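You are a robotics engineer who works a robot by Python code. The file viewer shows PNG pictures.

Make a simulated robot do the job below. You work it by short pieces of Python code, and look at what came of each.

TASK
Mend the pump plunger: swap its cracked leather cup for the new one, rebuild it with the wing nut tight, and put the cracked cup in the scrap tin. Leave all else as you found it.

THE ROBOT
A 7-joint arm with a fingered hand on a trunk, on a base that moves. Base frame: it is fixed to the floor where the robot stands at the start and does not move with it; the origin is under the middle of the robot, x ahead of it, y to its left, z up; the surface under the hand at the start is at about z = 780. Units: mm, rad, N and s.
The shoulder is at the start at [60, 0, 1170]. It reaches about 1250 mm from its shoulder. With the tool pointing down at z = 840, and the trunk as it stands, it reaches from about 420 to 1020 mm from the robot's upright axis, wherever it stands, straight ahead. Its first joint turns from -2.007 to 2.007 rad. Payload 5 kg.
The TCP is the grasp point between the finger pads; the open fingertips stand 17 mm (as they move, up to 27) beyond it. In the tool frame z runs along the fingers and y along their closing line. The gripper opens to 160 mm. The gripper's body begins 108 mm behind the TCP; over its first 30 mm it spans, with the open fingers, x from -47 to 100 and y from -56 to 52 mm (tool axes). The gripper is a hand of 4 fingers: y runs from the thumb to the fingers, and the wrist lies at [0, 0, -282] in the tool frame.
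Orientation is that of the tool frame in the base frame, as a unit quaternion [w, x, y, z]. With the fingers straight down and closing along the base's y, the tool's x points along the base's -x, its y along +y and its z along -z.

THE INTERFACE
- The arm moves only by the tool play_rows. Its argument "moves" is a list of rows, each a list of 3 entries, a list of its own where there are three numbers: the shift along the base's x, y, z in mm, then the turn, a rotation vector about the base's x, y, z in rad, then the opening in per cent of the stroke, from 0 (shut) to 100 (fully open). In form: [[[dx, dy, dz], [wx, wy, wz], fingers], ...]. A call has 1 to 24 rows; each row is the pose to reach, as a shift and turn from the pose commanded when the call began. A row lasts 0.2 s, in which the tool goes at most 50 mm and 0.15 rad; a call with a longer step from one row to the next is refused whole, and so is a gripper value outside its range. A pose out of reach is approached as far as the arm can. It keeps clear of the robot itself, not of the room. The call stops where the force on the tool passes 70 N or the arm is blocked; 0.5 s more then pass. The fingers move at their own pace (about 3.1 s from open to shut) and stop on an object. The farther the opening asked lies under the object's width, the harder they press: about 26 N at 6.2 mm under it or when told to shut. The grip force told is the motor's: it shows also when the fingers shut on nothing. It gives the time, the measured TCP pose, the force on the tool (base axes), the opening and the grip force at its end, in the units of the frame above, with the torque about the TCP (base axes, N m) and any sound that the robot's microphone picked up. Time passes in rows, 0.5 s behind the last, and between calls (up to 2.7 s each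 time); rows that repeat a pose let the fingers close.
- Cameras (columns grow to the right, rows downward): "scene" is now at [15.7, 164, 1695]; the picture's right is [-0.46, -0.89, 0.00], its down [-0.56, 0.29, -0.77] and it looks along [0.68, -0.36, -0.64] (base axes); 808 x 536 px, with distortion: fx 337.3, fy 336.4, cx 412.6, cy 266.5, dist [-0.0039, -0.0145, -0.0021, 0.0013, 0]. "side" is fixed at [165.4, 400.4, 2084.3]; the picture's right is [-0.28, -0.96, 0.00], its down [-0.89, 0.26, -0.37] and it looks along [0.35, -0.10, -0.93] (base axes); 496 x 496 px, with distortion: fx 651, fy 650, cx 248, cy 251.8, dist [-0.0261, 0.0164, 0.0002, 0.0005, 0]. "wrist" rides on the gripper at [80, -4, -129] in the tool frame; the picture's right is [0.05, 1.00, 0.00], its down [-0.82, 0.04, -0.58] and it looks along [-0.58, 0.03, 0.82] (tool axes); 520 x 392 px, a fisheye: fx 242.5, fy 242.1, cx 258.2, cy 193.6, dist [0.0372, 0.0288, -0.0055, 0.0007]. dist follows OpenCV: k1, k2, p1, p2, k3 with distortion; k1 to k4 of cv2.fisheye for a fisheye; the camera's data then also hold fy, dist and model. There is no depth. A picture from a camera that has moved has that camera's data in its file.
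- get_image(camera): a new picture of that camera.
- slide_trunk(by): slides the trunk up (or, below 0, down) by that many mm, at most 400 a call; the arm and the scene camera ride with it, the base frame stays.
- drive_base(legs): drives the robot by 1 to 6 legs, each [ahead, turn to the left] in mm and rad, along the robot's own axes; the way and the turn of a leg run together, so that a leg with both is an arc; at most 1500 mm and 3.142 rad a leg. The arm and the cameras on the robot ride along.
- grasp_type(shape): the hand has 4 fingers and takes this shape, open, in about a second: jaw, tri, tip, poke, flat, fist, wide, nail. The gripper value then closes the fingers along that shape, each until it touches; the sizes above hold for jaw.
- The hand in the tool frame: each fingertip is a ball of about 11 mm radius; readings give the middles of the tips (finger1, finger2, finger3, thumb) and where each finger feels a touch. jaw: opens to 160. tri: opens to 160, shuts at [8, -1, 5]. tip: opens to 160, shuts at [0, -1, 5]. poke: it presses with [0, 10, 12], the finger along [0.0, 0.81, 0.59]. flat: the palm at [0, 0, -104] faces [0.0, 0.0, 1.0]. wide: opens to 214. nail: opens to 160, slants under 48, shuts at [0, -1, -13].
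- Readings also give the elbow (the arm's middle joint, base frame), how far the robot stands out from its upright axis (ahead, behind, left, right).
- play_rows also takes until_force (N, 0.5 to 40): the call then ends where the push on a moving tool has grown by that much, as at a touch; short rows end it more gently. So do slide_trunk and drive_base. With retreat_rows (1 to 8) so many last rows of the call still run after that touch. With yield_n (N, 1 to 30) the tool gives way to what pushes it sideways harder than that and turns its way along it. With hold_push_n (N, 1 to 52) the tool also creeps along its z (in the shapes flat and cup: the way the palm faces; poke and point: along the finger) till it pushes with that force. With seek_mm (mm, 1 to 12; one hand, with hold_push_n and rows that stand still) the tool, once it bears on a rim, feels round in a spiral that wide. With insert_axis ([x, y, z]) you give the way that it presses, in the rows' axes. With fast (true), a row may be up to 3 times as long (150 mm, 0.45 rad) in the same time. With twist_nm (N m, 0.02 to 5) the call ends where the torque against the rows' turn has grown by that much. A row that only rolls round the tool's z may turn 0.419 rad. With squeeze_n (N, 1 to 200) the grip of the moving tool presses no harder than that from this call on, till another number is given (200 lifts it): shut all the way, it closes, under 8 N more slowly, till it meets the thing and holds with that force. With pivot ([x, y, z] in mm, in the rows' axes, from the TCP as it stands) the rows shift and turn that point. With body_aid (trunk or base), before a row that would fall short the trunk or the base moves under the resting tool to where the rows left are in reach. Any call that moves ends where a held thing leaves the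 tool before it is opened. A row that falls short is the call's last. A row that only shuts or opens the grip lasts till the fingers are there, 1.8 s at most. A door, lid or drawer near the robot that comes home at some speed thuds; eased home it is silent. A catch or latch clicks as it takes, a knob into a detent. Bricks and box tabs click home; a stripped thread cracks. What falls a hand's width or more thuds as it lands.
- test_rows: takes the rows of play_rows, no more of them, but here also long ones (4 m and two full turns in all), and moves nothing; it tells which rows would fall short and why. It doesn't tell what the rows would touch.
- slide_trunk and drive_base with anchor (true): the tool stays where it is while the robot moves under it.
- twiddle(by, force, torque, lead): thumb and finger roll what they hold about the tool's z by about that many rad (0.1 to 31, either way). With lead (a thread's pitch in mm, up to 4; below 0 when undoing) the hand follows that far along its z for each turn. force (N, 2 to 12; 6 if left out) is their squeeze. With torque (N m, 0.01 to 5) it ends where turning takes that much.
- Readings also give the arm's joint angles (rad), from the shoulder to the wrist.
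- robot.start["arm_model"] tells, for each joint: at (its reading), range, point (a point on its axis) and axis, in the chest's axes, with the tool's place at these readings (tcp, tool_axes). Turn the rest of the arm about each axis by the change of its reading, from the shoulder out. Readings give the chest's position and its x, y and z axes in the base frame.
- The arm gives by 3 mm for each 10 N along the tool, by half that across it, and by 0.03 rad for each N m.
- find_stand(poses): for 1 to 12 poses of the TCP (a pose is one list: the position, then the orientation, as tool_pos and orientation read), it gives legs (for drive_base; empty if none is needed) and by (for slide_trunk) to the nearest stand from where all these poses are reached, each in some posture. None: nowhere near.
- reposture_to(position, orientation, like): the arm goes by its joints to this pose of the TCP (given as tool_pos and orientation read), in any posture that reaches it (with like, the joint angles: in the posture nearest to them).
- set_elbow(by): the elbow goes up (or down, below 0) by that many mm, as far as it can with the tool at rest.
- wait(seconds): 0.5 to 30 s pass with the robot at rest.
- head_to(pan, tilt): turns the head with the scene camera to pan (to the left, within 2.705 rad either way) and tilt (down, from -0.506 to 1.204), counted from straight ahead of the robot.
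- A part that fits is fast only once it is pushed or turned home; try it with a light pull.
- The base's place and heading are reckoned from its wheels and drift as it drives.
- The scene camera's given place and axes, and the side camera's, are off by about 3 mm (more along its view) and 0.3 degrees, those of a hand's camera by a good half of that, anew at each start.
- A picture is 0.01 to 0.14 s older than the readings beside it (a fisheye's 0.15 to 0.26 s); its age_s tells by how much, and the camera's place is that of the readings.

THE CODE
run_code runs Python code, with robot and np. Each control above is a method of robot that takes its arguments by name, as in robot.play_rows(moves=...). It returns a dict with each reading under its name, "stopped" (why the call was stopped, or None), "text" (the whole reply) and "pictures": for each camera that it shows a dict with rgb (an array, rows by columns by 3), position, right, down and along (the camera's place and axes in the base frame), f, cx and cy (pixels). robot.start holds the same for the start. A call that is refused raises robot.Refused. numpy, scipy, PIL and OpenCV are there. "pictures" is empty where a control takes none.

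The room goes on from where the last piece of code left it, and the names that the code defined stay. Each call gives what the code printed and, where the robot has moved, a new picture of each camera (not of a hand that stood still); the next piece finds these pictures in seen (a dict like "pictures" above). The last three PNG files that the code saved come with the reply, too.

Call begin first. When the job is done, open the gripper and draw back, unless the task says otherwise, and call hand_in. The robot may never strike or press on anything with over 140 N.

Request:
begin()

```text
The code runs in /workdir/runs/start0.
clock: 0.0
tool_pos: [663.0, 320.0, 1195.2]
orientation: [0.0, 0.001, 1.0, -0.001]
force: [-0.9, -0.7, -0.4]
ft_torque: [0.01, 0.0, 0.01]
width: 160.0
grip_force: 0.1
shape: jaw
fingertips: [[30.3, 90.1, 6.6], [-0.5, 90.9, 6.6], [-30.4, 90.5, 7.3], [0.3, -92.0, 3.8]]
joint angles: [-0.323, 0.422, 0.223, 1.548, -0.099, 1.183, -1.005]
elbow: [287.0, 84.6, 1605.5]
trunk travel left (down, up): [-525.0, 465.0]
robot x, y, heading: [1.2, 1.3, -0.004]
stands out: [727.0, 310.0, 422.0, 350.0]
chest position: [0.2, 0.9, 1173.7]
chest axes: [[1.0, 0.0001, -0.0001], [-0.0001, 1.0, -0.0002], [0.0001, 0.0002, 1.0]]
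head pan, tilt: [-0.482, 0.689]
at 0 s; pictures: scene, wrist, side
```

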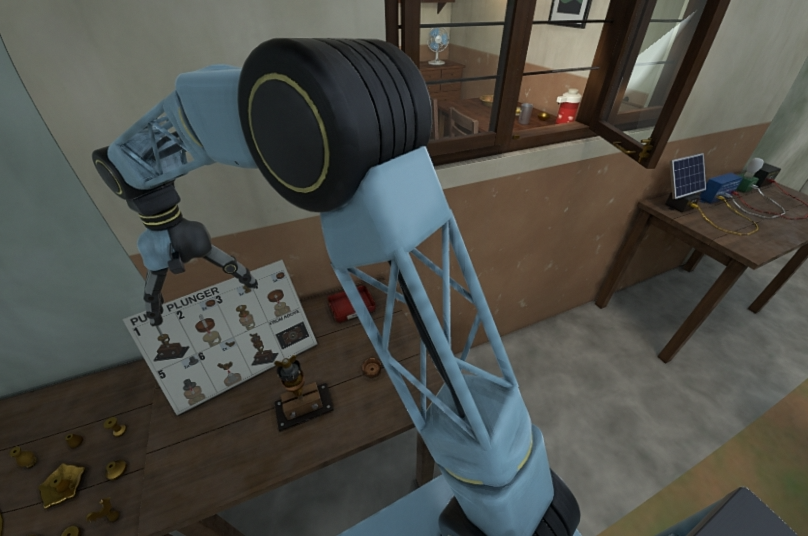

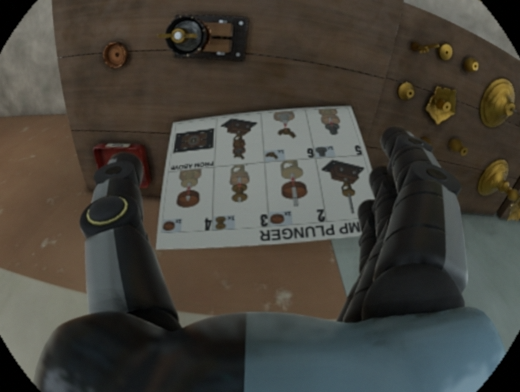

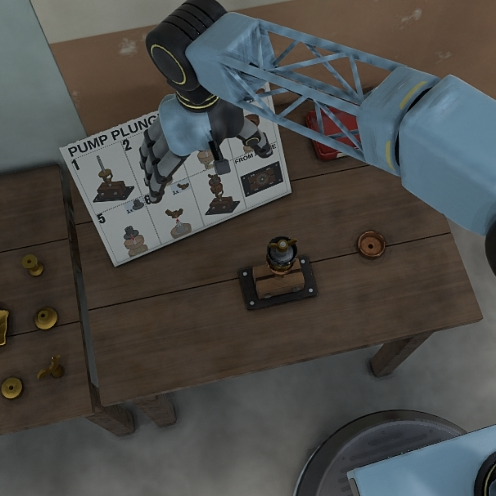

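```python
import numpy as np, cv2
from PIL import Image
print(robot.start.keys())
print(robot.start['arm_model'])
for k,v in robot.start['pictures'].items():
    print(k,{a:(b if a!='rgb' else b.shape) for a,b in v.items()})
def crop(p,box,s,name):
    im=Image.fromarray(p['rgb']).crop(box)
    im=im.resize((int(im.width*s),int(im.height*s)),Image.BICUBIC); im.save(name)
P=robot.start['pictures']
crop(P['scene'],(110,240,400,450),4,'a.png')
crop(P['side'],(50,80,410,330),3,'b.png')
crop(P['wrist'],(70,0,390,260),3.5,'c.png')
```

```text
dict_keys(['stopped', 'text', 'clock', 'tool_pos', 'orientation', 'force', 'ft_torque', 'width', 'grip_force', 'shape', 'fingertips', 'joint angles', 'elbow', 'trunk travel left (down, up)', 'robot x, y, heading', 'stands out', 'chest position', 'chest axes', 'head pan, tilt', 'pictures', 'arm_model'])
{'at': [-0.32254, 0.42185, 0.22393, 1.54741, -0.09879, 1.18333, -1.00583], 'range': [[-1.95477, 1.95477], [-0.31416, 2.70526], [-2.56563, 2.56563], [0.03491, 2.56563], [-2.86234, 2.86234], [-2.00713, 2.00713], [-3.00197, 3.00197]], 'point': [[59.9, -0.2, -102.9], [59.9, -0.2, -2.9], [118.1, 19.2, 133.7], [287.1, 85.8, 435.3], [418.4, 164.0, 419.4], [663.5, 319.3, 301.1], [663.5, 319.3, 231.1]], 'axis': [[0.0001, 0.0002, -1.0], [-0.317, 0.9484, 0.0001], [0.3882, 0.1296, 0.9124], [-0.5013, 0.8605, 0.091], [0.7821, 0.4956, -0.3776], [-0.5354, 0.8446, -0.0003], [0.0004, -0.0001, -1.0]], 'slides': [False, False, False, False, False, False, False], 'tcp': [663.6, 319.3, 19.4], 'tool_axes': [[-1.0, 0.0, -0.0004], [0.0, 1.0, -0.0001], [0.0004, -0.0001, -1.0]]}
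scene {'position': array([  15.7,  164. , 1695. ]), 'right': array([-4.633e-01, -8.862e-01,  2.000e-04]), 'down': array([-0.5638,  0.2945, -0.7716]), 'along': array([ 0.6838, -0.3576, -0.6361]), 'f': 337.3, 'cx': 412.6, 'cy': 266.5, 'fy': 336.4, 'dist': array([-0.0039, -0.0145, -0.0021,  0.0013,  0.    ]), 'model': 'radial', 'age_s': 0.028, 'rgb': (536, 808, 3)}
wrist {'position': array([ 584.2,  315.3, 1324. ]), 'right': array([-5.250e-02,  9.987e-01,  6.000e-04]), 'down': array([0.8149, 0.0425, 0.578 ]), 'along': array([ 0.5772,  0.0309, -0.816 ]), 'f': 242.5, 'cx': 258.2, 'cy': 193.6, 'fy': 242.1, 'dist': array([ 0.0372,  0.0288, -0.0055,  0.0007]), 'model': 'fisheye', 'age_s': 0.202, 'rgb': (392, 520, 3)}
side {'position': array([ 165.4,  400.4, 2084.3]), 'right': array([-0.2798, -0.96  ,  0.    ]), 'down': array([-0.893 ,  0.2603, -0.3672]), 'along': array([ 0.3525, -0.1028, -0.9301]), 'f': 651.0, 'cx': 248.0, 'cy': 251.8, 'fy': 650.0, 'dist': array([-0.0261,  0.0164,  0.0002,  0.0005,  0.    ]), 'model': 'radial', 'age_s': 0.073, 'rgb': (496, 496, 3)}
at 0 s; pictures: a.png, b.png, c.png
```

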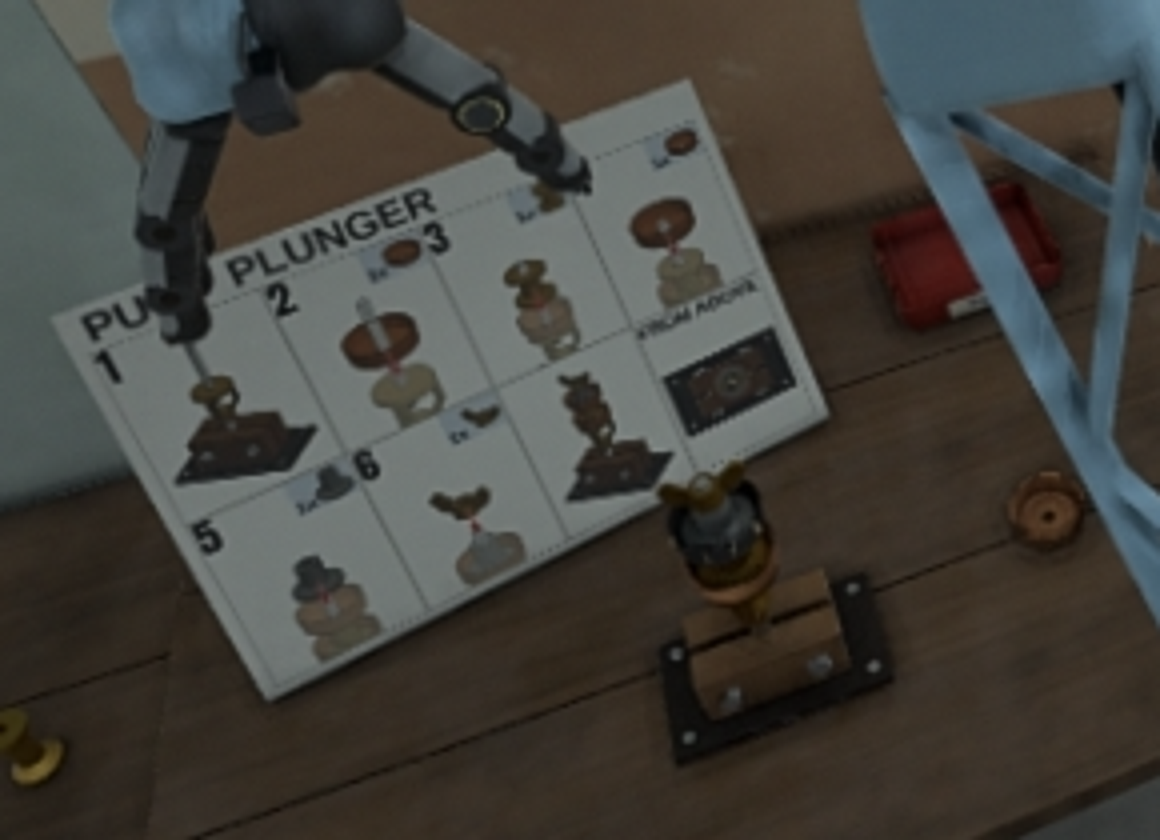

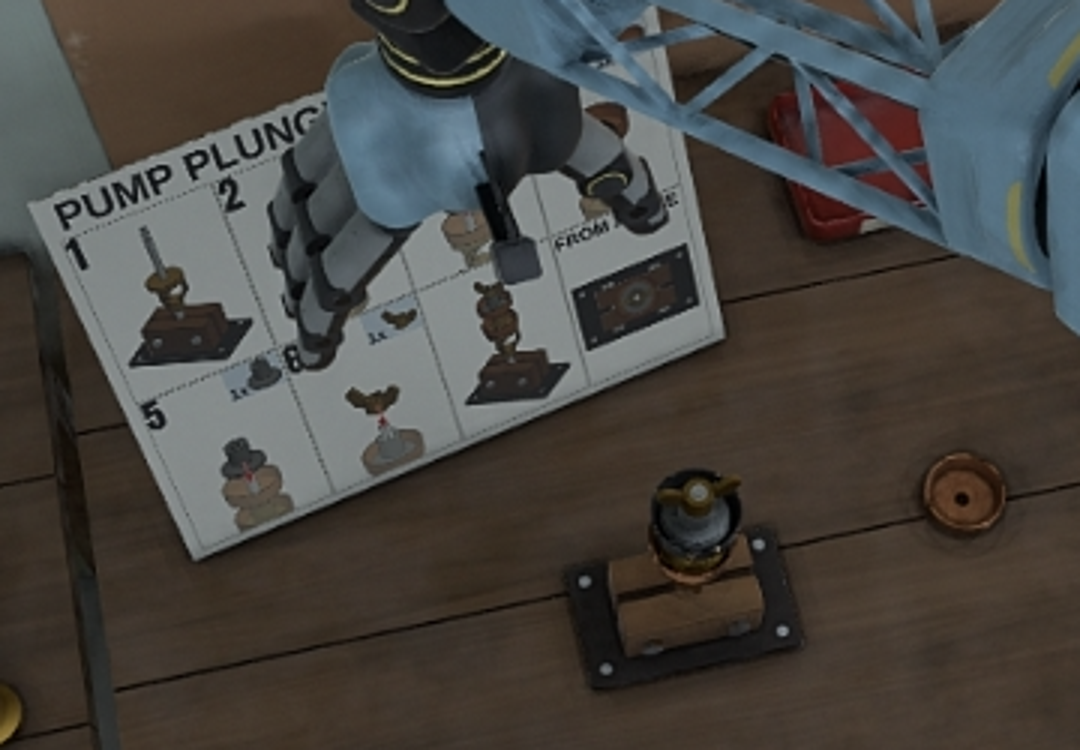

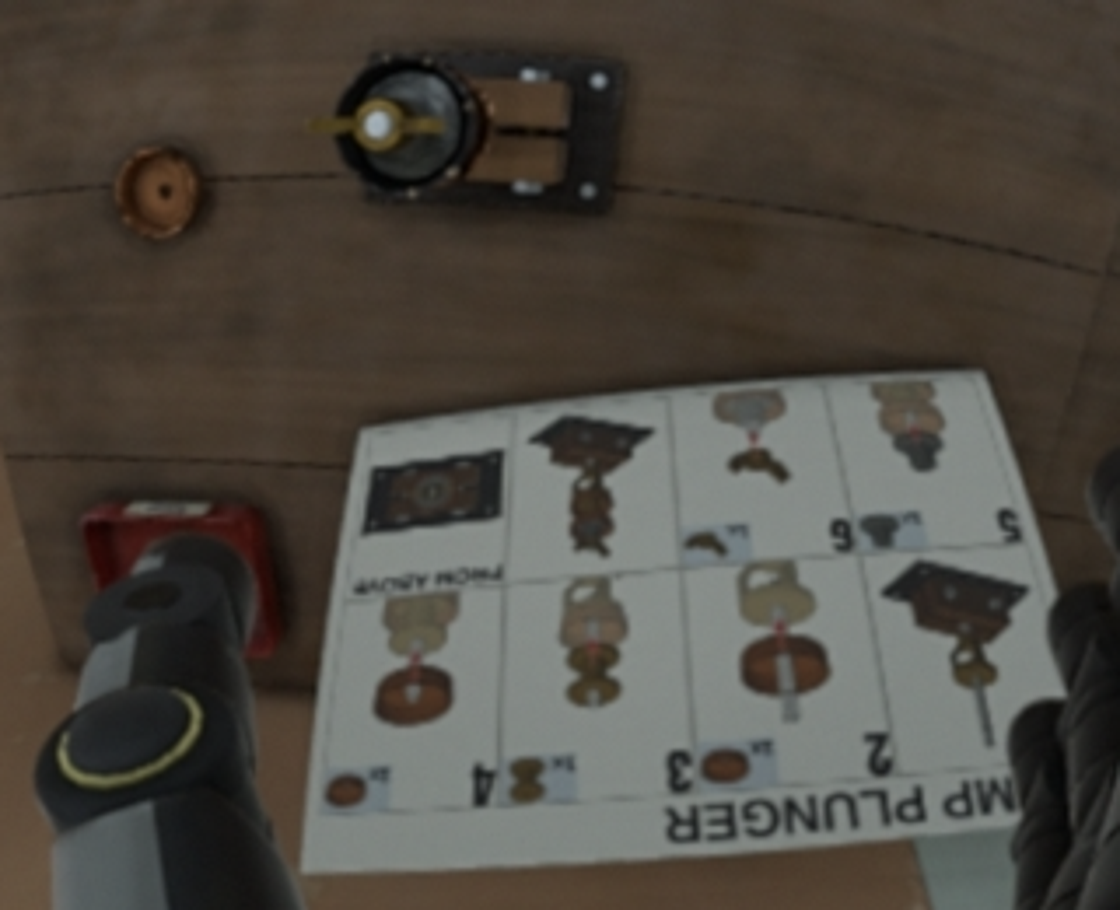

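```python
from scipy.spatial.transform import Rotation as Rot
def q2R(q): return Rot.from_quat([q[1],q[2],q[3],q[0]]).as_matrix()
def R2q(R):
    q=Rot.from_matrix(R).as_quat(); return [float(q[3]),float(q[0]),float(q[1]),float(q[2])]
def K(p): return np.array([[p['f'],0,p['cx']],[0,p.get('fy',p['f']),p['cy']],[0,0,1.]])
def CR(p): return np.array([p['right'],p['down'],p['along']],float).T
def ray(p,u,v):
    pt=np.array([[[u,v]]],float)
    if p['model']=='fisheye': n=cv2.fisheye.undistortPoints(pt,K(p),np.array(p['dist'],float))
    else: n=cv2.undistortPoints(pt,K(p),np.array(p['dist'],float))
    d=CR(p)@np.array([n[0,0,0],n[0,0,1],1.]); return np.array(p['position'],float),d/np.linalg.norm(d)
def proj(p,X):
    X=np.atleast_2d(np.array(X,float)); c=(X-p['position'])@CR(p)
    if p['model']=='fisheye':
        r=np.hypot(c[:,0],c[:,1])+1e-9; th=np.arctan2(r,c[:,2]); k=p['dist']
        td=th*(1+k[0]*th**2+k[1]*th**4+k[2]*th**6+k[3]*th**8)
        return np.c_[p['cx']+p['f']*td*c[:,0]/r, p['cy']+p['fy']*td*c[:,1]/r]
    uv,_=cv2.projectPoints(c.reshape(-1,1,3),np.zeros(3),np.zeros(3),K(p),np.array(p['dist'],float)); return uv.reshape(-1,2)
def onz(p,u,v,z):
    o,d=ray(p,u,v); return o+d*(z-o[2])/d[2]
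def tri(obs):
    A=np.zeros((3,3));b=np.zeros(3);rs=[]
    for p,u,v in obs:
        o,d=ray(p,u,v);M=np.eye(3)-np.outer(d,d);A+=M;b+=M@o;rs.append((o,M))
    X=np.linalg.solve(A,b); return X,[round(float(np.linalg.norm(M@(X-o))),2) for o,M in rs]
def view(p,X,half,name=None,N=800,up=(0,0,1),gain=1.0):
    # virtual pinhole view centred on X, +-half mm at its range
    o=np.array(p['position'],float);a=np.array(X,float)-o;D=np.linalg.norm(a);a/=D
    r=np.cross(a,np.array(up,float));r/=np.linalg.norm(r);dn=np.cross(a,r)
    g=(np.arange(N)-N/2+.5)/(N/2)*half
    pts=np.array(X,float)+g[None,:,None]*r+g[:,None,None]*dn
    uv=proj(p,pts.reshape(-1,3)).reshape(N,N,2).astype(np.float32)
    im=cv2.remap(p['rgb'],uv[...,0],uv[...,1],cv2.INTER_CUBIC)
    im=np.clip(255*(im/255.)**(1/gain),0,255).astype(np.uint8)
    if name: Image.fromarray(im).save(name)
    return im
print('nut top',tri([(P['wrist'],70+378/3.5,124/3.5),(P['side'],50+698/3,80+492/3),(P['scene'],110+705/4,240+483/4)]))
print('new cup hole',tri([(P['wrist'],70+165/3.5,191/3.5),(P['side'],50+962/3,80+499/3),(P['scene'],110+1048/4,240+516/4)]))
print('bolt',tri([(P['wrist'],70+598/3.5,80/3.5),(P['side'],50+606/3,80+669/3),(P['scene'],110+689/4,240+737/4)]))
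print('bolt',tri([(P['wrist'],70+588/3.5,190/3.5),(P['side'],50+584/3,80+581/3),(P['scene'],110+676/4,240+653/4)]))
for n,(u,v) in dict(bl=(195,560),br=(725,338),tl=(28,203)).items(): print(n,onz(P['side'],50+u/3,80+v/3,780))
print('sheet bl',tri([(P['wrist'],70+985/3.5,370/3.5),(P['side'],50+195/3,80+560/3),(P['scene'],110+270/4,240+700/4)]))
print('sheet br',tri([(P['wrist'],70+360/3.5,430/3.5),(P['side'],50+725/3,80+338/3),(P['scene'],110+829/4,240+417/4)]))
print('sheet tr',tri([(P['wrist'],70+302/3.5,873/3.5),(P['scene'],110+690/4,240+80/4)]))
print('sheet tl',tri([(P['side'],50+28/3,80+203/3),(P['scene'],110+52/4,240+318/4)]))
for u,v in [(100,405),(483,320),(447,215),(318,160),(305,115)]: print(onz(P['side'],u,v,780))
```

```text
nut top (array([ 575.43850662,  214.9298077 , 1006.00801311]), [1.58, 4.62, 5.16])
new cup hole (array([5.99064808e+02, 3.81495097e-01, 7.90528064e+02]), [2.51, 4.6, 5.07])
bolt (array([546.10666736, 279.67879083, 799.52335472]), [1.28, 5.4, 4.43])
bolt (array([610.64119632, 276.06731614, 801.00138903]), [0.92, 4.89, 4.36])
bl [706.43323454 538.76205617 780.        ]
br [769.04456751 122.72764181 780.        ]
tl [1029.91184561  601.76702191  780.        ]
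sheet bl (array([701.22648463, 532.43345051, 801.14162894]), [0.72, 5.34, 5.09])
sheet br (array([764.45305146, 125.20035212, 798.47700987]), [2.03, 3.76, 4.18])
sheet tr (array([ 922.32906833,  143.41796477, 1045.27933998]), [3.98, 3.98])
sheet tl (array([ 850.46087016,  556.2407984 , 1055.13033555]), [4.04, 4.04])
[428.68427625 628.22329854 780.        ]
[ 377.14185399 -169.02366002  780.        ]
[ 620.82029287 -190.02277083  780.        ]
[831.68395765  39.67384751 780.        ]
[954.93495133  30.54788393 780.        ]
at 0 s; pictures: none, as the robot has not moved
```

```python
S={'r':robot.start,'g':100.0}
LOG=[]
def upd(r,show=True):
    S['r']=r
    if show:
        R=q2R(r['orientation'])
        print('t',r['clock'],'pos',r['tool_pos'],'zax',R[:,2].round(3),'yaw',round(np.degrees(np.arctan2(-R[0,1],R[1,1])),1),'F',r['force'],'T',r['ft_torque'],'w',r['width'],'gf',r['grip_force'],'stop',r['stopped'])
        ex=[l for l in r['text'].split('\n') if not any(l.startswith(k) for k in ['clock','tool_pos','orientation','force:','ft_torque','width','grip_force','shape','fingertips','joint angles','elbow','trunk travel','robot x','stands out','chest','head pan'])]
        if ex: print('   ',' | '.join(ex))
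    return r
def pos(): return np.array(S['r']['tool_pos'],float)
def ori(): return q2R(S['r']['orientation'])
R0=np.diag([-1.,1,-1])
def Rz(a): return Rot.from_euler('z',a,degrees=True).as_matrix()
def Ry(a): return Rot.from_euler('y',a,degrees=True).as_matrix()
def Rx(a): return Rot.from_euler('x',a,degrees=True).as_matrix()
def mkrows(d,w,g,step=40,astep=0.12,hold=0):
    n=int(max(1,np.ceil(np.linalg.norm(d)/step),np.ceil(np.linalg.norm(w)/astep)))
    rows=[[[float(x) for x in d*(i/n)],[float(x) for x in w*(i/n)],float(g)] for i in range(1,n+1)]
    return rows+[rows[-1]]*hold
def rel(d,w=(0,0,0),g=None,step=40,astep=0.12,hold=0,show=True,**kw):
    if g is not None: S['g']=g
    d=np.array(d,float);w=np.array(w,float)
    n=len(mkrows(d,w,0,step,astep,hold)); k=int(np.ceil(n/22)) if n>24 else 1
    for i in range(k):
        r=upd(robot.play_rows(moves=mkrows(d/k,w/k,S['g'],step,astep,hold if i==k-1 else 0),**kw),show and i==k-1)
        if r['stopped']:
            if not(show and i==k-1): upd(r)
            break
    return r
def goto(p=None,R=None,**kw):
    d=np.zeros(3) if p is None else np.array(p,float)-pos()
    w=np.zeros(3) if R is None else Rot.from_matrix(R@ori().T).as_rotvec()
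    return rel(d,w,**kw)
def test(p,R):
    d=np.array(p,float)-pos(); w=Rot.from_matrix(R@ori().T).as_rotvec()
    r=robot.test_rows(moves=mkrows(d,w,S['g'],80,0.25)); print(r['text'][:600])
def snap(c='wrist'):
    r=robot.get_image(camera=c); p=r['pictures'][c]; p['tcp']=pos(); p['R']=ori(); return p
Rt=Rz(8)@Ry(-20)@R0
print(Rt[:,2])
test([760,350,1040],Rt)
goto([760,350,1040],Rt)
print(S['r']['joint angles'])
p1=snap()
view(p1,[810,340,925],260,'a.png',N=1300,gain=1.3)
```

```text
[ 0.33869163  0.0476     -0.93969262]
every row is in reach
fingertips at the last pose, as now bent (base frame): [[722.0, 435.0, 1022.0], [750.0, 439.0, 1032.0], [778.0, 443.0, 1043.0], [775.0, 259.0, 1035.0]]
t 2.2 pos [762.8, 350.1, 1036.8] zax [ 0.336  0.052 -0.941] yaw 8.3 F [0.3, -0.4, -0.3] T [-0.03, 0.01, 0.0] w 160.0 gf 0.0 stop None
    joints allow a turn about the tool's z of: [5.061, -2.618]
[-0.408, 0.593, 0.131, 1.677, -0.356, 0.574, -0.937]
at 2 s; pictures: scene, wrist, side, a.png
```

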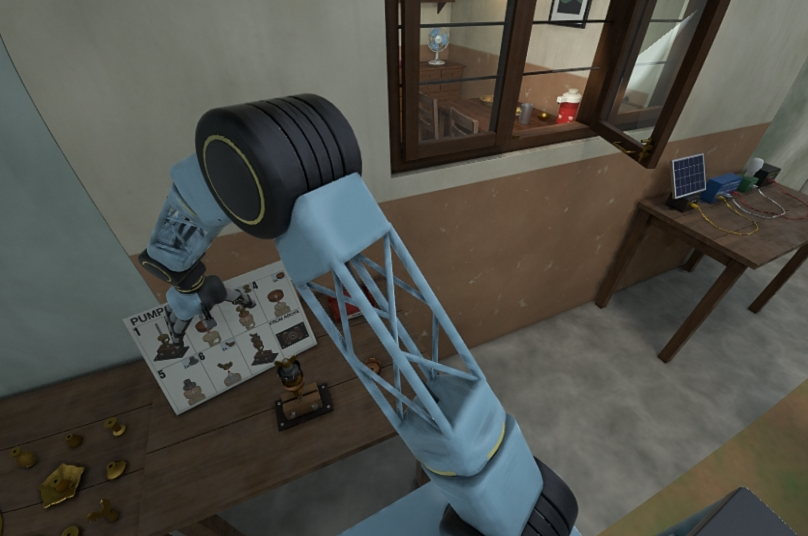

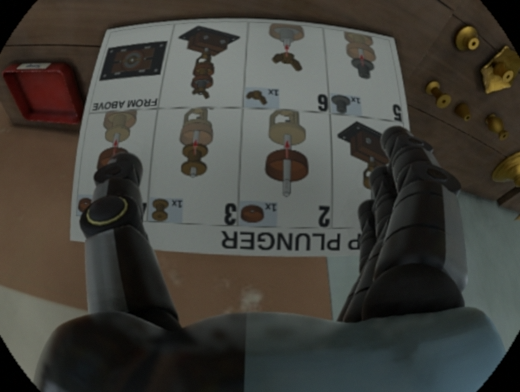

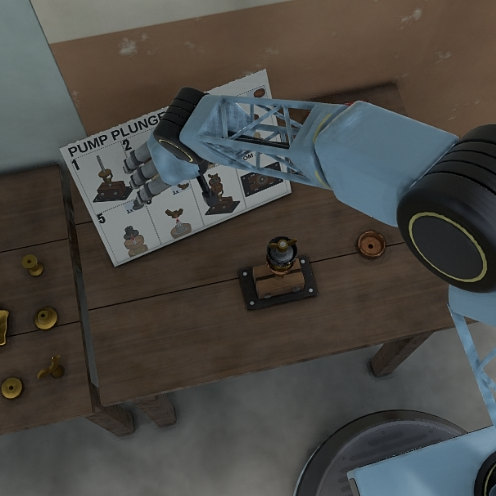

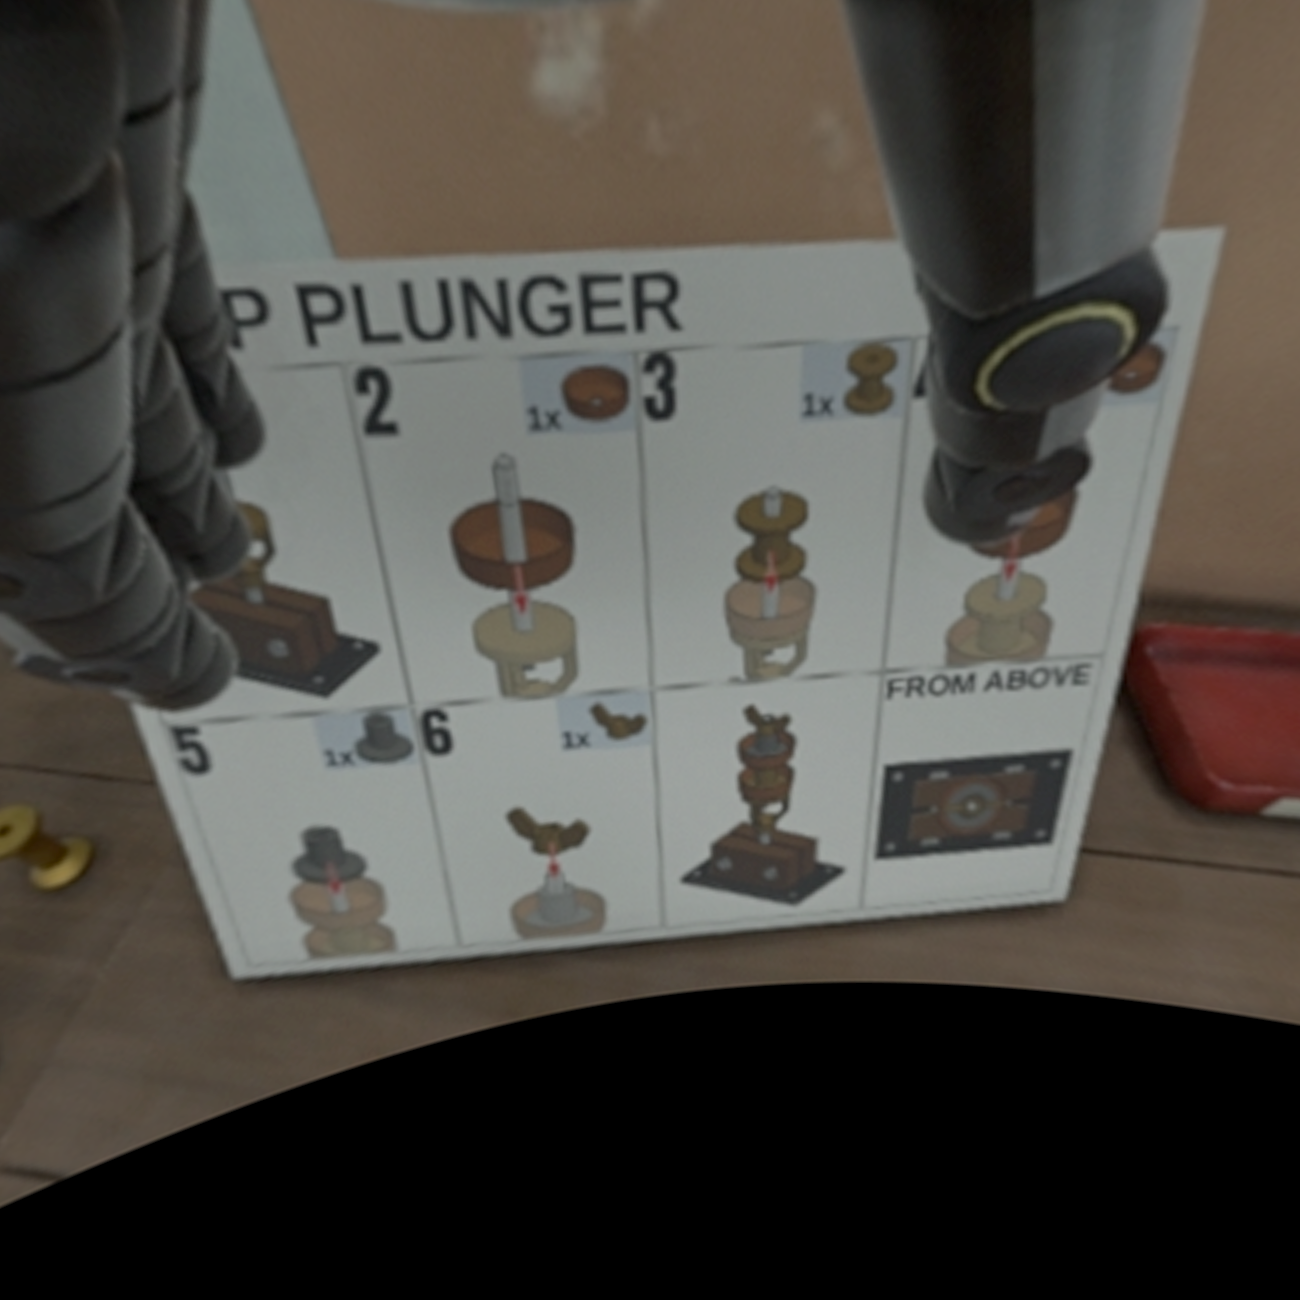

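```python
goto([700,330,1130],R0)
goto([600,215,1110],R0); pa=snap()
goto([575,215,1060],R0); pb=snap()
goto([480,215,1060],Ry(-25)@R0)
goto([490,215,950],Ry(-25)@R0); pc=snap()
print(S['r']['joint angles'])
view(pa,[575,215,980],80,'a.png',gain=1.5,up=(1,0,0))
view(pb,[575,215,980],80,'b.png',gain=1.5)
view(pc,[575,215,930],110,'c.png',N=1100,gain=1.5)
```

```text
t 4.1 pos [696.6, 330.8, 1130.8] zax [ 0.006 -0.004 -1.   ] yaw -0.1 F [-0.3, 0.3, 0.4] T [0.03, 0.01, -0.02] w 160.0 gf 0.1 stop None
    joints allow a turn about the tool's z of: [4.887, -2.618]
t 5.4 pos [601.2, 213.2, 1112.9] zax [ 0.002  0.002 -1.   ] yaw -0.1 F [0.0, -0.7, 0.4] T [0.0, -0.04, -0.01] w 160.0 gf 0.0 stop None
    joints allow a turn about the tool's z of: [5.236, -2.793]
t 6.1 pos [575.5, 216.2, 1059.9] zax [-0.002 -0.002 -1.   ] yaw -0.1 F [-0.9, 0.4, -0.6] T [0.01, 0.02, -0.02] w 160.0 gf 0.0 stop None
    joints allow a turn about the tool's z of: [5.236, -2.793]
t 7.5 pos [478.7, 214.8, 1058.1] zax [ 0.42   0.002 -0.908] yaw 0.1 F [-0.8, 0.9, -0.4] T [0.02, 0.01, -0.01] w 160.0 gf 0.0 stop None
    joints allow a turn about the tool's z of: [3.316, -2.793]
t 8.8 pos [490.6, 213.7, 950.3] zax [ 0.425 -0.003 -0.905] yaw 0.1 F [0.1, 0.2, 0.3] T [-0.03, 0.03, -0.02] w 160.0 gf 0.0 stop None
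    joints allow a turn about the tool's z of: [2.269, -4.887]
[-0.634, 0.325, -0.033, 2.519, -1.845, 0.244, 0.841]
at 9 s; pictures: scene, wrist, side, a.png, b.png, c.png
```

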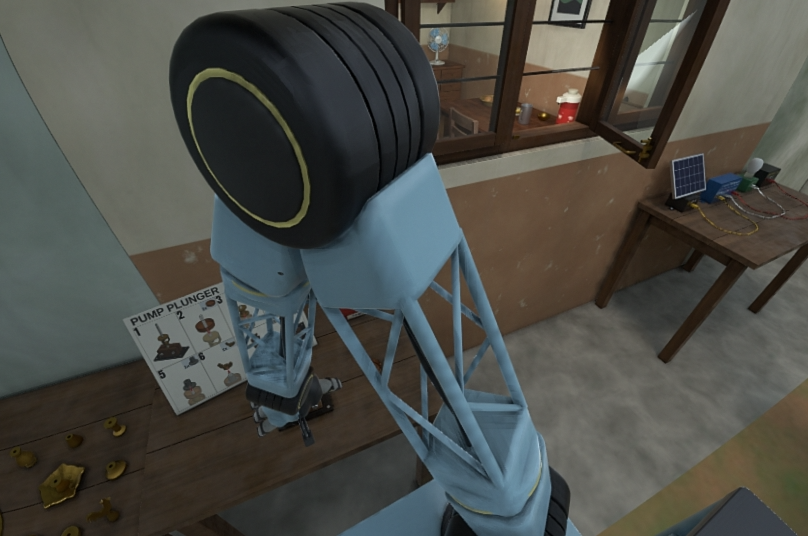

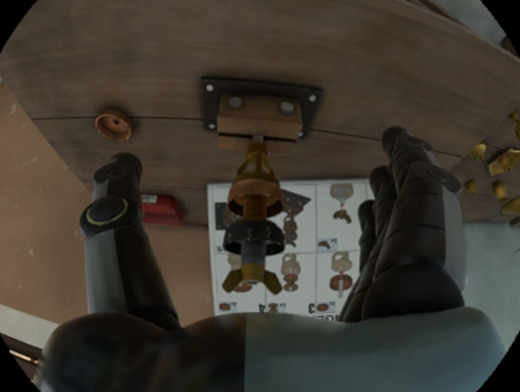

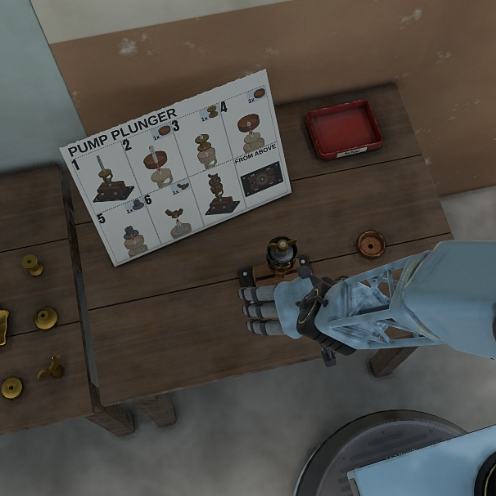

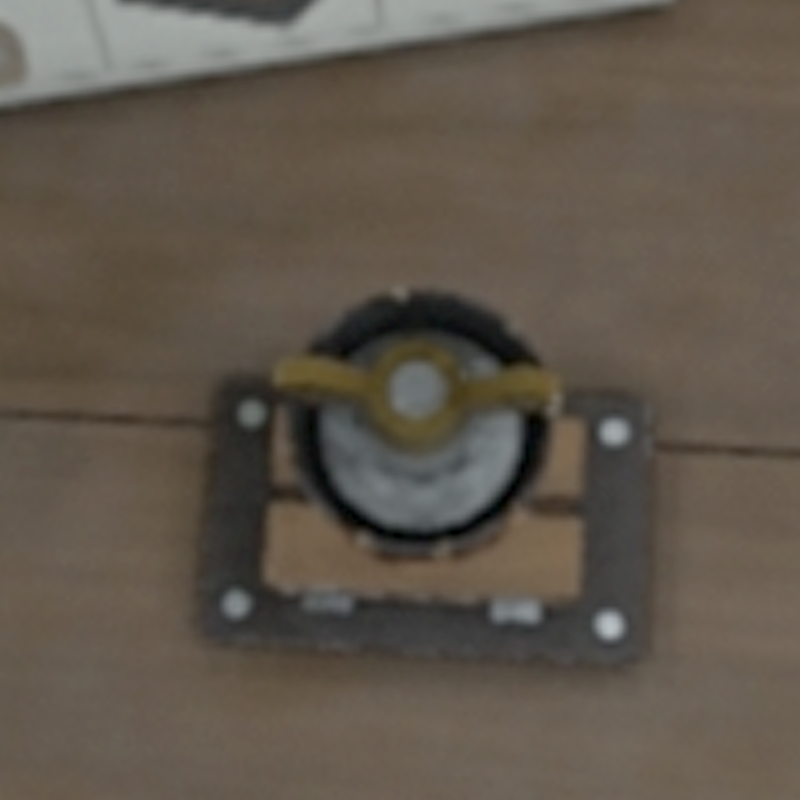

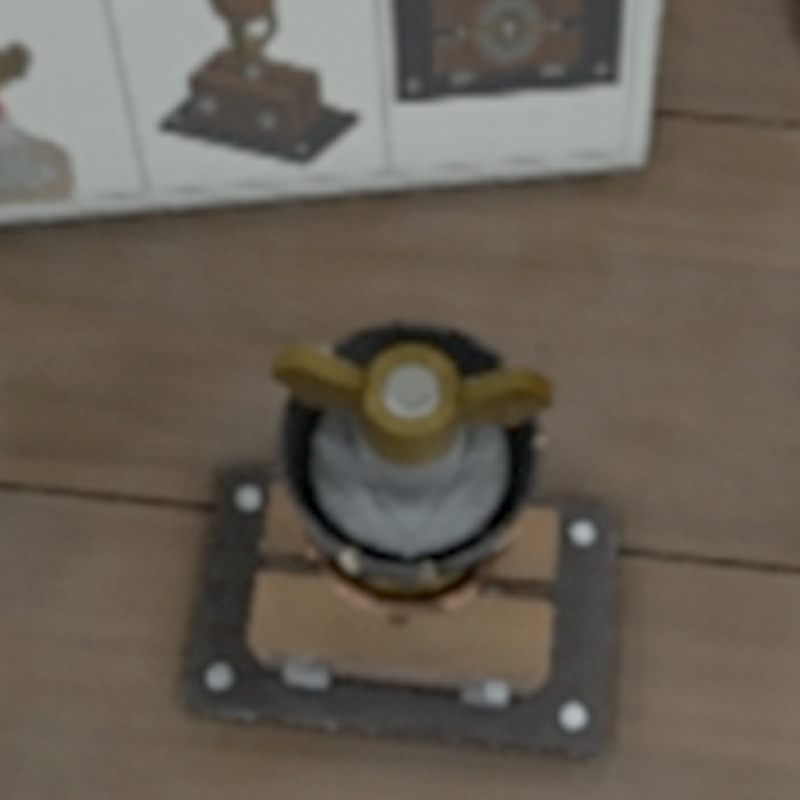

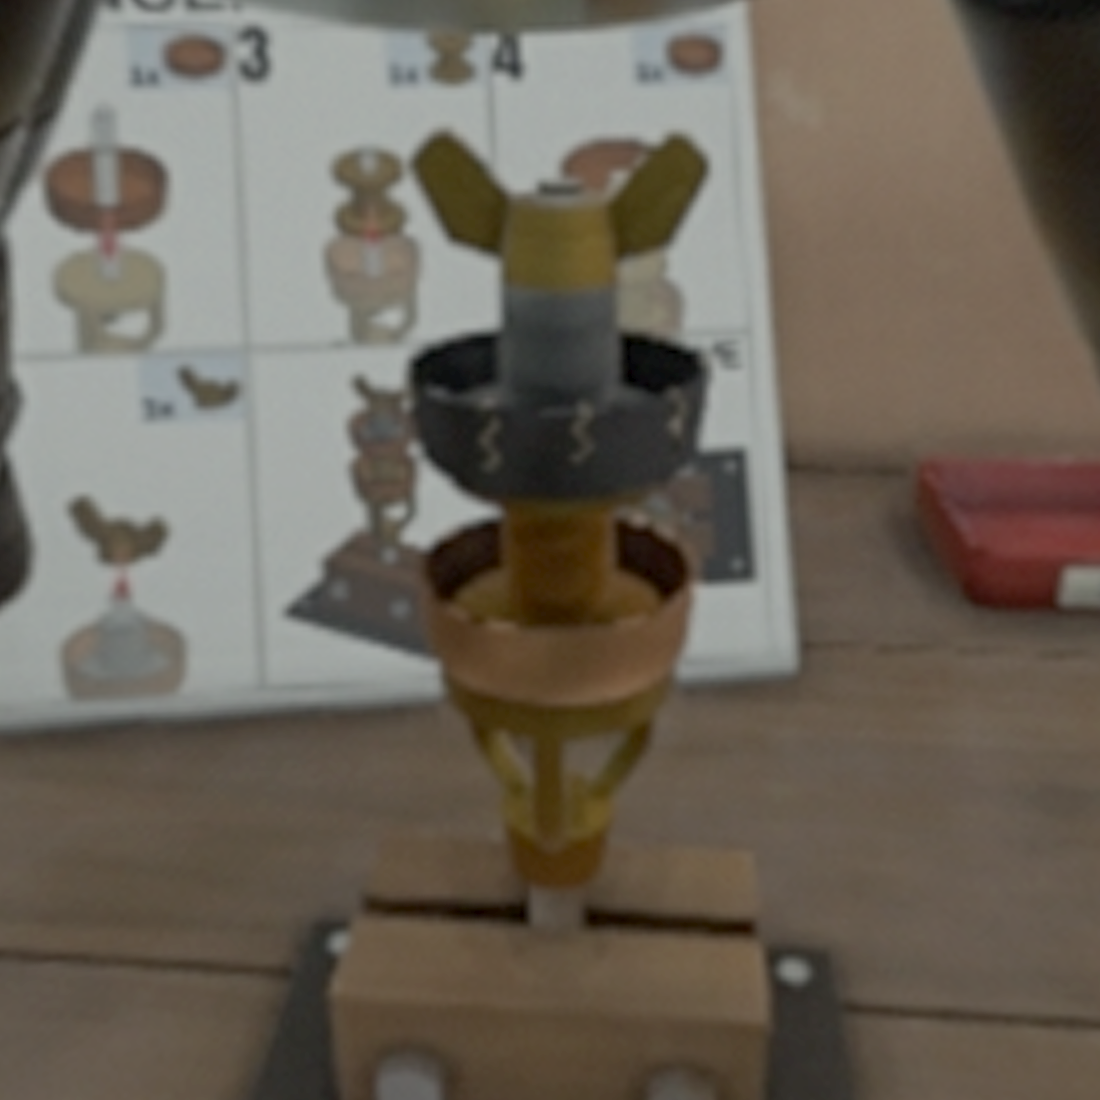

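```python
def vpix(p,X,half,u,v,N=800,up=(0,0,1)):
    o=np.array(p['position'],float);a=np.array(X,float)-o;D=np.linalg.norm(a);a/=D
    r=np.cross(a,np.array(up,float));r/=np.linalg.norm(r);dn=np.cross(a,r)
    Y=np.array(X,float)+(u-N/2)/(N/2)*half*r+(v-N/2)/(N/2)*half*dn
    return proj(p,Y)[0]
oa=(pa,*vpix(pa,[575,215,980],80,417,388,up=(1,0,0)))
ob=(pb,*vpix(pb,[575,215,980],80,411,391))
oc=(pc,*vpix(pc,[575,215,930],110,560,183,N=1100))
print(tri([oa,ob,oc]))
for p in (pa,pb,pc):
    print(p['R'].T@(p['position']-p['tcp']), (p['R'].T@CR(p)).round(4).tolist())
goto([490,215,1070],Ry(-15)@R0)
goto([575,215,1070],R0)
print(S['r']['joint angles'])
V={}
for yaw in (0,70,-70,-140):
    goto([575,215,1050],Rz(yaw)@R0,hold=2); V[yaw]=snap(); print(S['r']['joint angles'])
ims=[view(V[y],[575,215,995],45,N=600,up=(1,0,0),gain=1.5) for y in V]
Image.fromarray(np.vstack([np.hstack(ims[:2]),np.hstack(ims[2:])])).save('a.png')
```

```text
(array([ 570.96866689,  212.39292558, 1001.05631529]), [2.26, 2.13, 0.89])
[  78.83233      -5.4011635  -128.46883349] [[0.0531, -0.8152, -0.5769], [0.9986, 0.0436, 0.0301], [0.0006, -0.5777, 0.8162]]
[  81.34640666   -5.71987294 -128.62653372] [[0.0517, -0.8146, -0.5779], [0.9987, 0.0416, 0.0307], [-0.0009, -0.5787, 0.8156]]
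[  80.14202999   -4.31854805 -128.27246459] [[0.0509, -0.817, -0.5745], [0.9987, 0.0417, 0.0292], [0.0001, -0.5751, 0.818]]
t 10.6 pos [490.8, 217.5, 1069.4] zax [ 0.258  0.006 -0.966] yaw 0.0 F [0.5, 0.2, 0.7] T [-0.01, 0.04, 0.0] w 160.0 gf 0.1 stop None
    joints allow a turn about the tool's z of: [3.84, -2.967]
t 11.6 pos [572.4, 211.5, 1070.8] zax [-0.004 -0.004 -1.   ] yaw 0.3 F [0.0, 0.3, -0.1] T [-0.02, -0.02, 0.01] w 160.0 gf 0.1 stop None
    joints allow a turn about the tool's z of: [5.236, -2.793]
[-0.086, 0.321, 0.361, 2.021, -0.155, 0.829, -1.04]
t 12.7 pos [574.5, 217.0, 1050.6] zax [ 0.002  0.002 -1.   ] yaw -0.2 F [-0.2, -0.1, 0.0] T [0.03, 0.02, 0.02] w 160.0 gf 0.1 stop None
    mean force: [0.35, -0.15, -0.07] | joints allow a turn about the tool's z of: [5.236, -2.793]
[-0.096, 0.351, 0.354, 2.032, -0.168, 0.782, -1.016]
t 15.4 pos [577.3, 214.9, 1048.5] zax [ 0.  0. -1.] yaw 69.9 F [0.2, 0.1, -0.4] T [0.02, 0.02, 0.01] w 160.0 gf 0.1 stop None
    mean force: [0.13, 0.11, 0.35] | joints allow a turn about the tool's z of: [6.283, -1.571]
[0.127, 0.4, 0.625, 2.026, -0.321, 0.81, -2.107]
t 20.2 pos [575.2, 214.7, 1050.2] zax [-0.     0.003 -1.   ] yaw -70.0 F [0.2, 0.4, -1.0] T [0.01, 0.03, 0.03] w 160.0 gf 0.0 stop None
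    mean force: [0.29, 0.08, 0.08] | joints allow a turn about the tool's z of: [4.014, -4.014]
[-0.297, 0.335, 0.113, 2.032, -0.051, 0.777, 0.091]
t 23.1 pos [574.0, 214.2, 1051.9] zax [-0.002 -0.001 -1.   ] yaw -139.9 F [-0.1, 0.1, 0.8] T [-0.01, 0.0, 0.02] w 160.0 gf 0.0 stop None
    mean force: [0.13, -0.15, 0.15] | joints allow a turn about the tool's z of: [2.793, -5.236]
[-0.504, 0.335, -0.129, 2.032, 0.063, 0.78, 1.21]
at 23 s; pictures: scene, wrist, side, a.png
```

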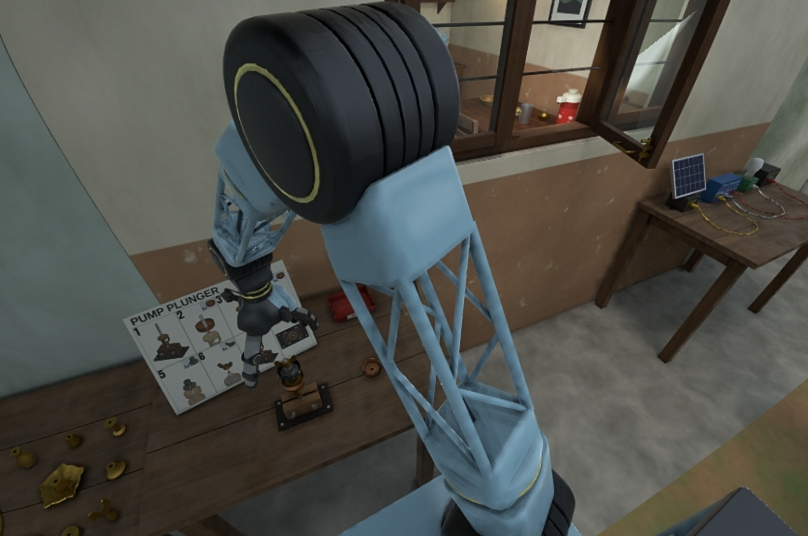

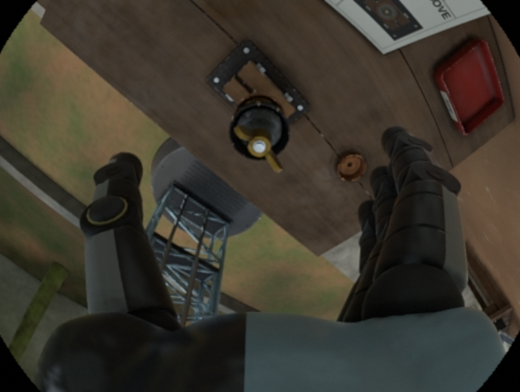

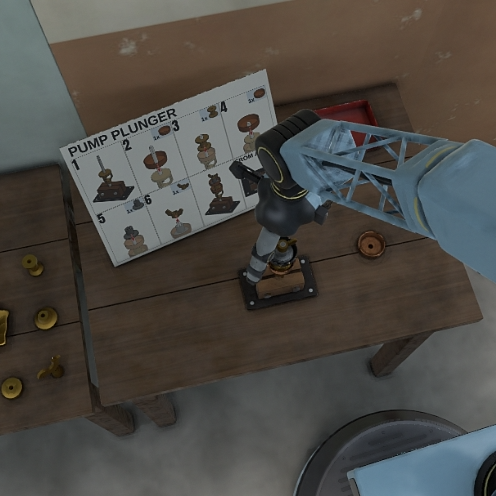

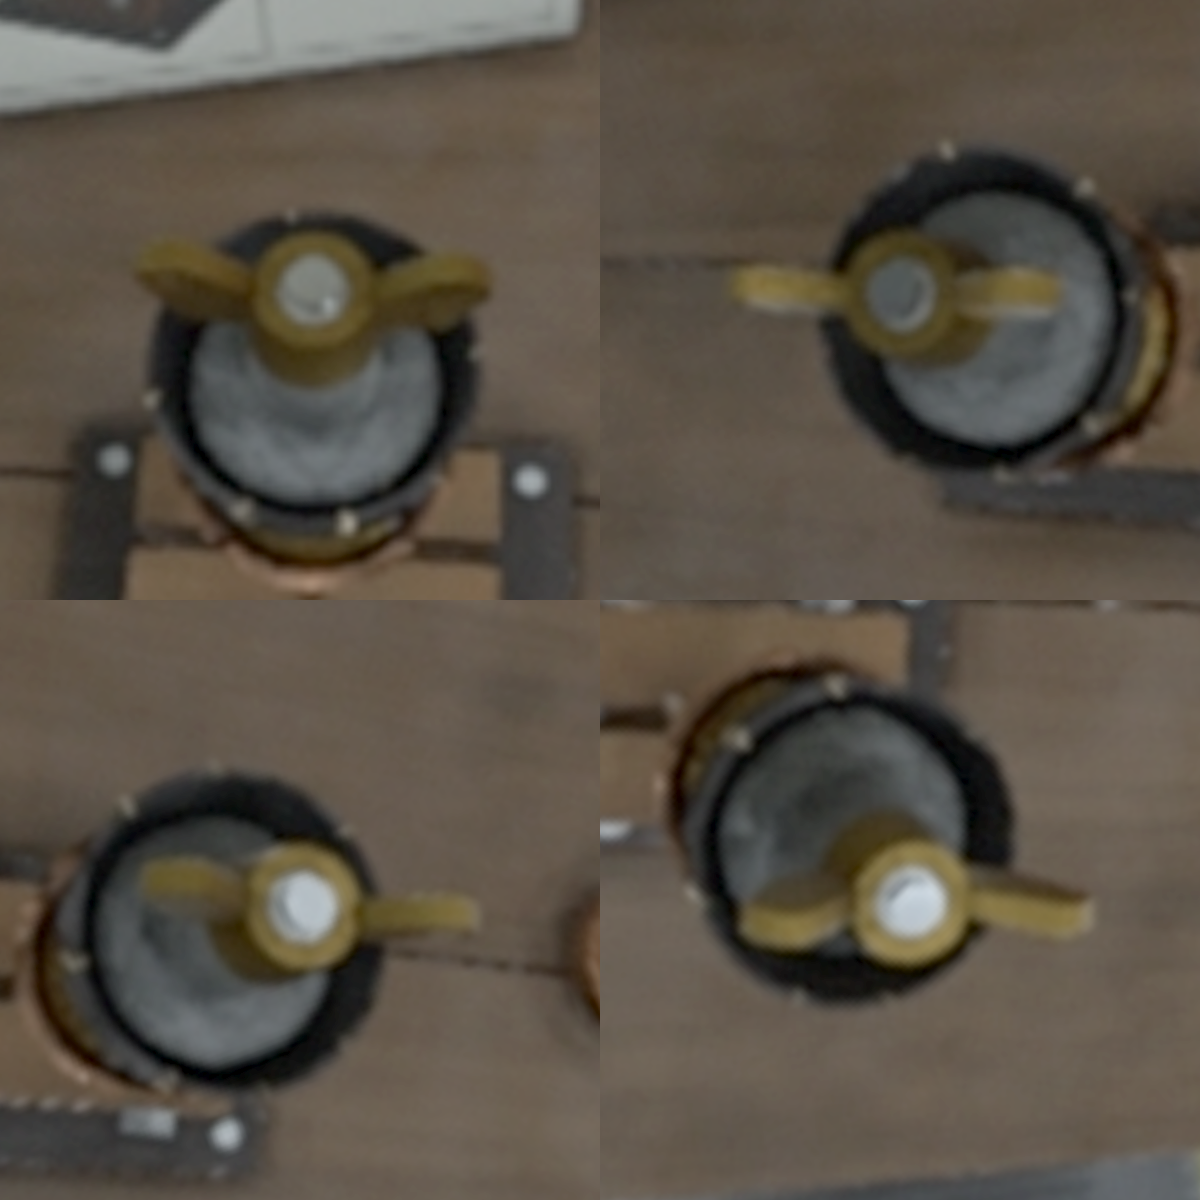

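```python
C0=[575,215,995]
pix={0:(314,286),70:(297,292),-70:(306,305),-140:(312,302)}
obs=[(V[y],*vpix(V[y],C0,45,*pix[y],N=600,up=(1,0,0))) for y in V]
print(tri(obs))
for p in V.values():
    print((p['R'].T@(p['position']-p['tcp'])).round(2), (p['R'].T@CR(p)).round(4).tolist())
ims=[view(V[y],[575,215,790],130,N=600,up=(1,0,0),gain=1.5) for y in V]
Image.fromarray(np.vstack([np.hstack(ims[:2]),np.hstack(ims[2:])])).save('a.png')
ims=[view(V[y],[599,0,785],60,N=500,up=(1,0,0),gain=1.5) for y in V]
Image.fromarray(np.vstack([np.hstack(ims[:2]),np.hstack(ims[2:])])).save('b.png')
```

```text
(array([575.30407009, 213.98074888, 997.47116079]), [1.34, 0.73, 1.68, 0.1])
[  78.62   -4.56 -128.57] [[0.0514, -0.8152, -0.5769], [0.9987, 0.0417, 0.03], [-0.0003, -0.5777, 0.8163]]
[  80.85   -4.89 -131.2 ] [[0.0534, -0.8165, -0.5748], [0.9985, 0.0443, 0.0296], [0.0013, -0.5756, 0.8178]]
[  80.85   -4.23 -127.98] [[0.0518, -0.8153, -0.5766], [0.9987, 0.0419, 0.0303], [-0.0006, -0.5775, 0.8164]]
[  82.29   -3.5  -127.95] [[0.0498, -0.8151, -0.5773], [0.9987, 0.041, 0.0282], [0.0006, -0.5779, 0.8162]]
at 23 s; pictures: a.png, b.png
```

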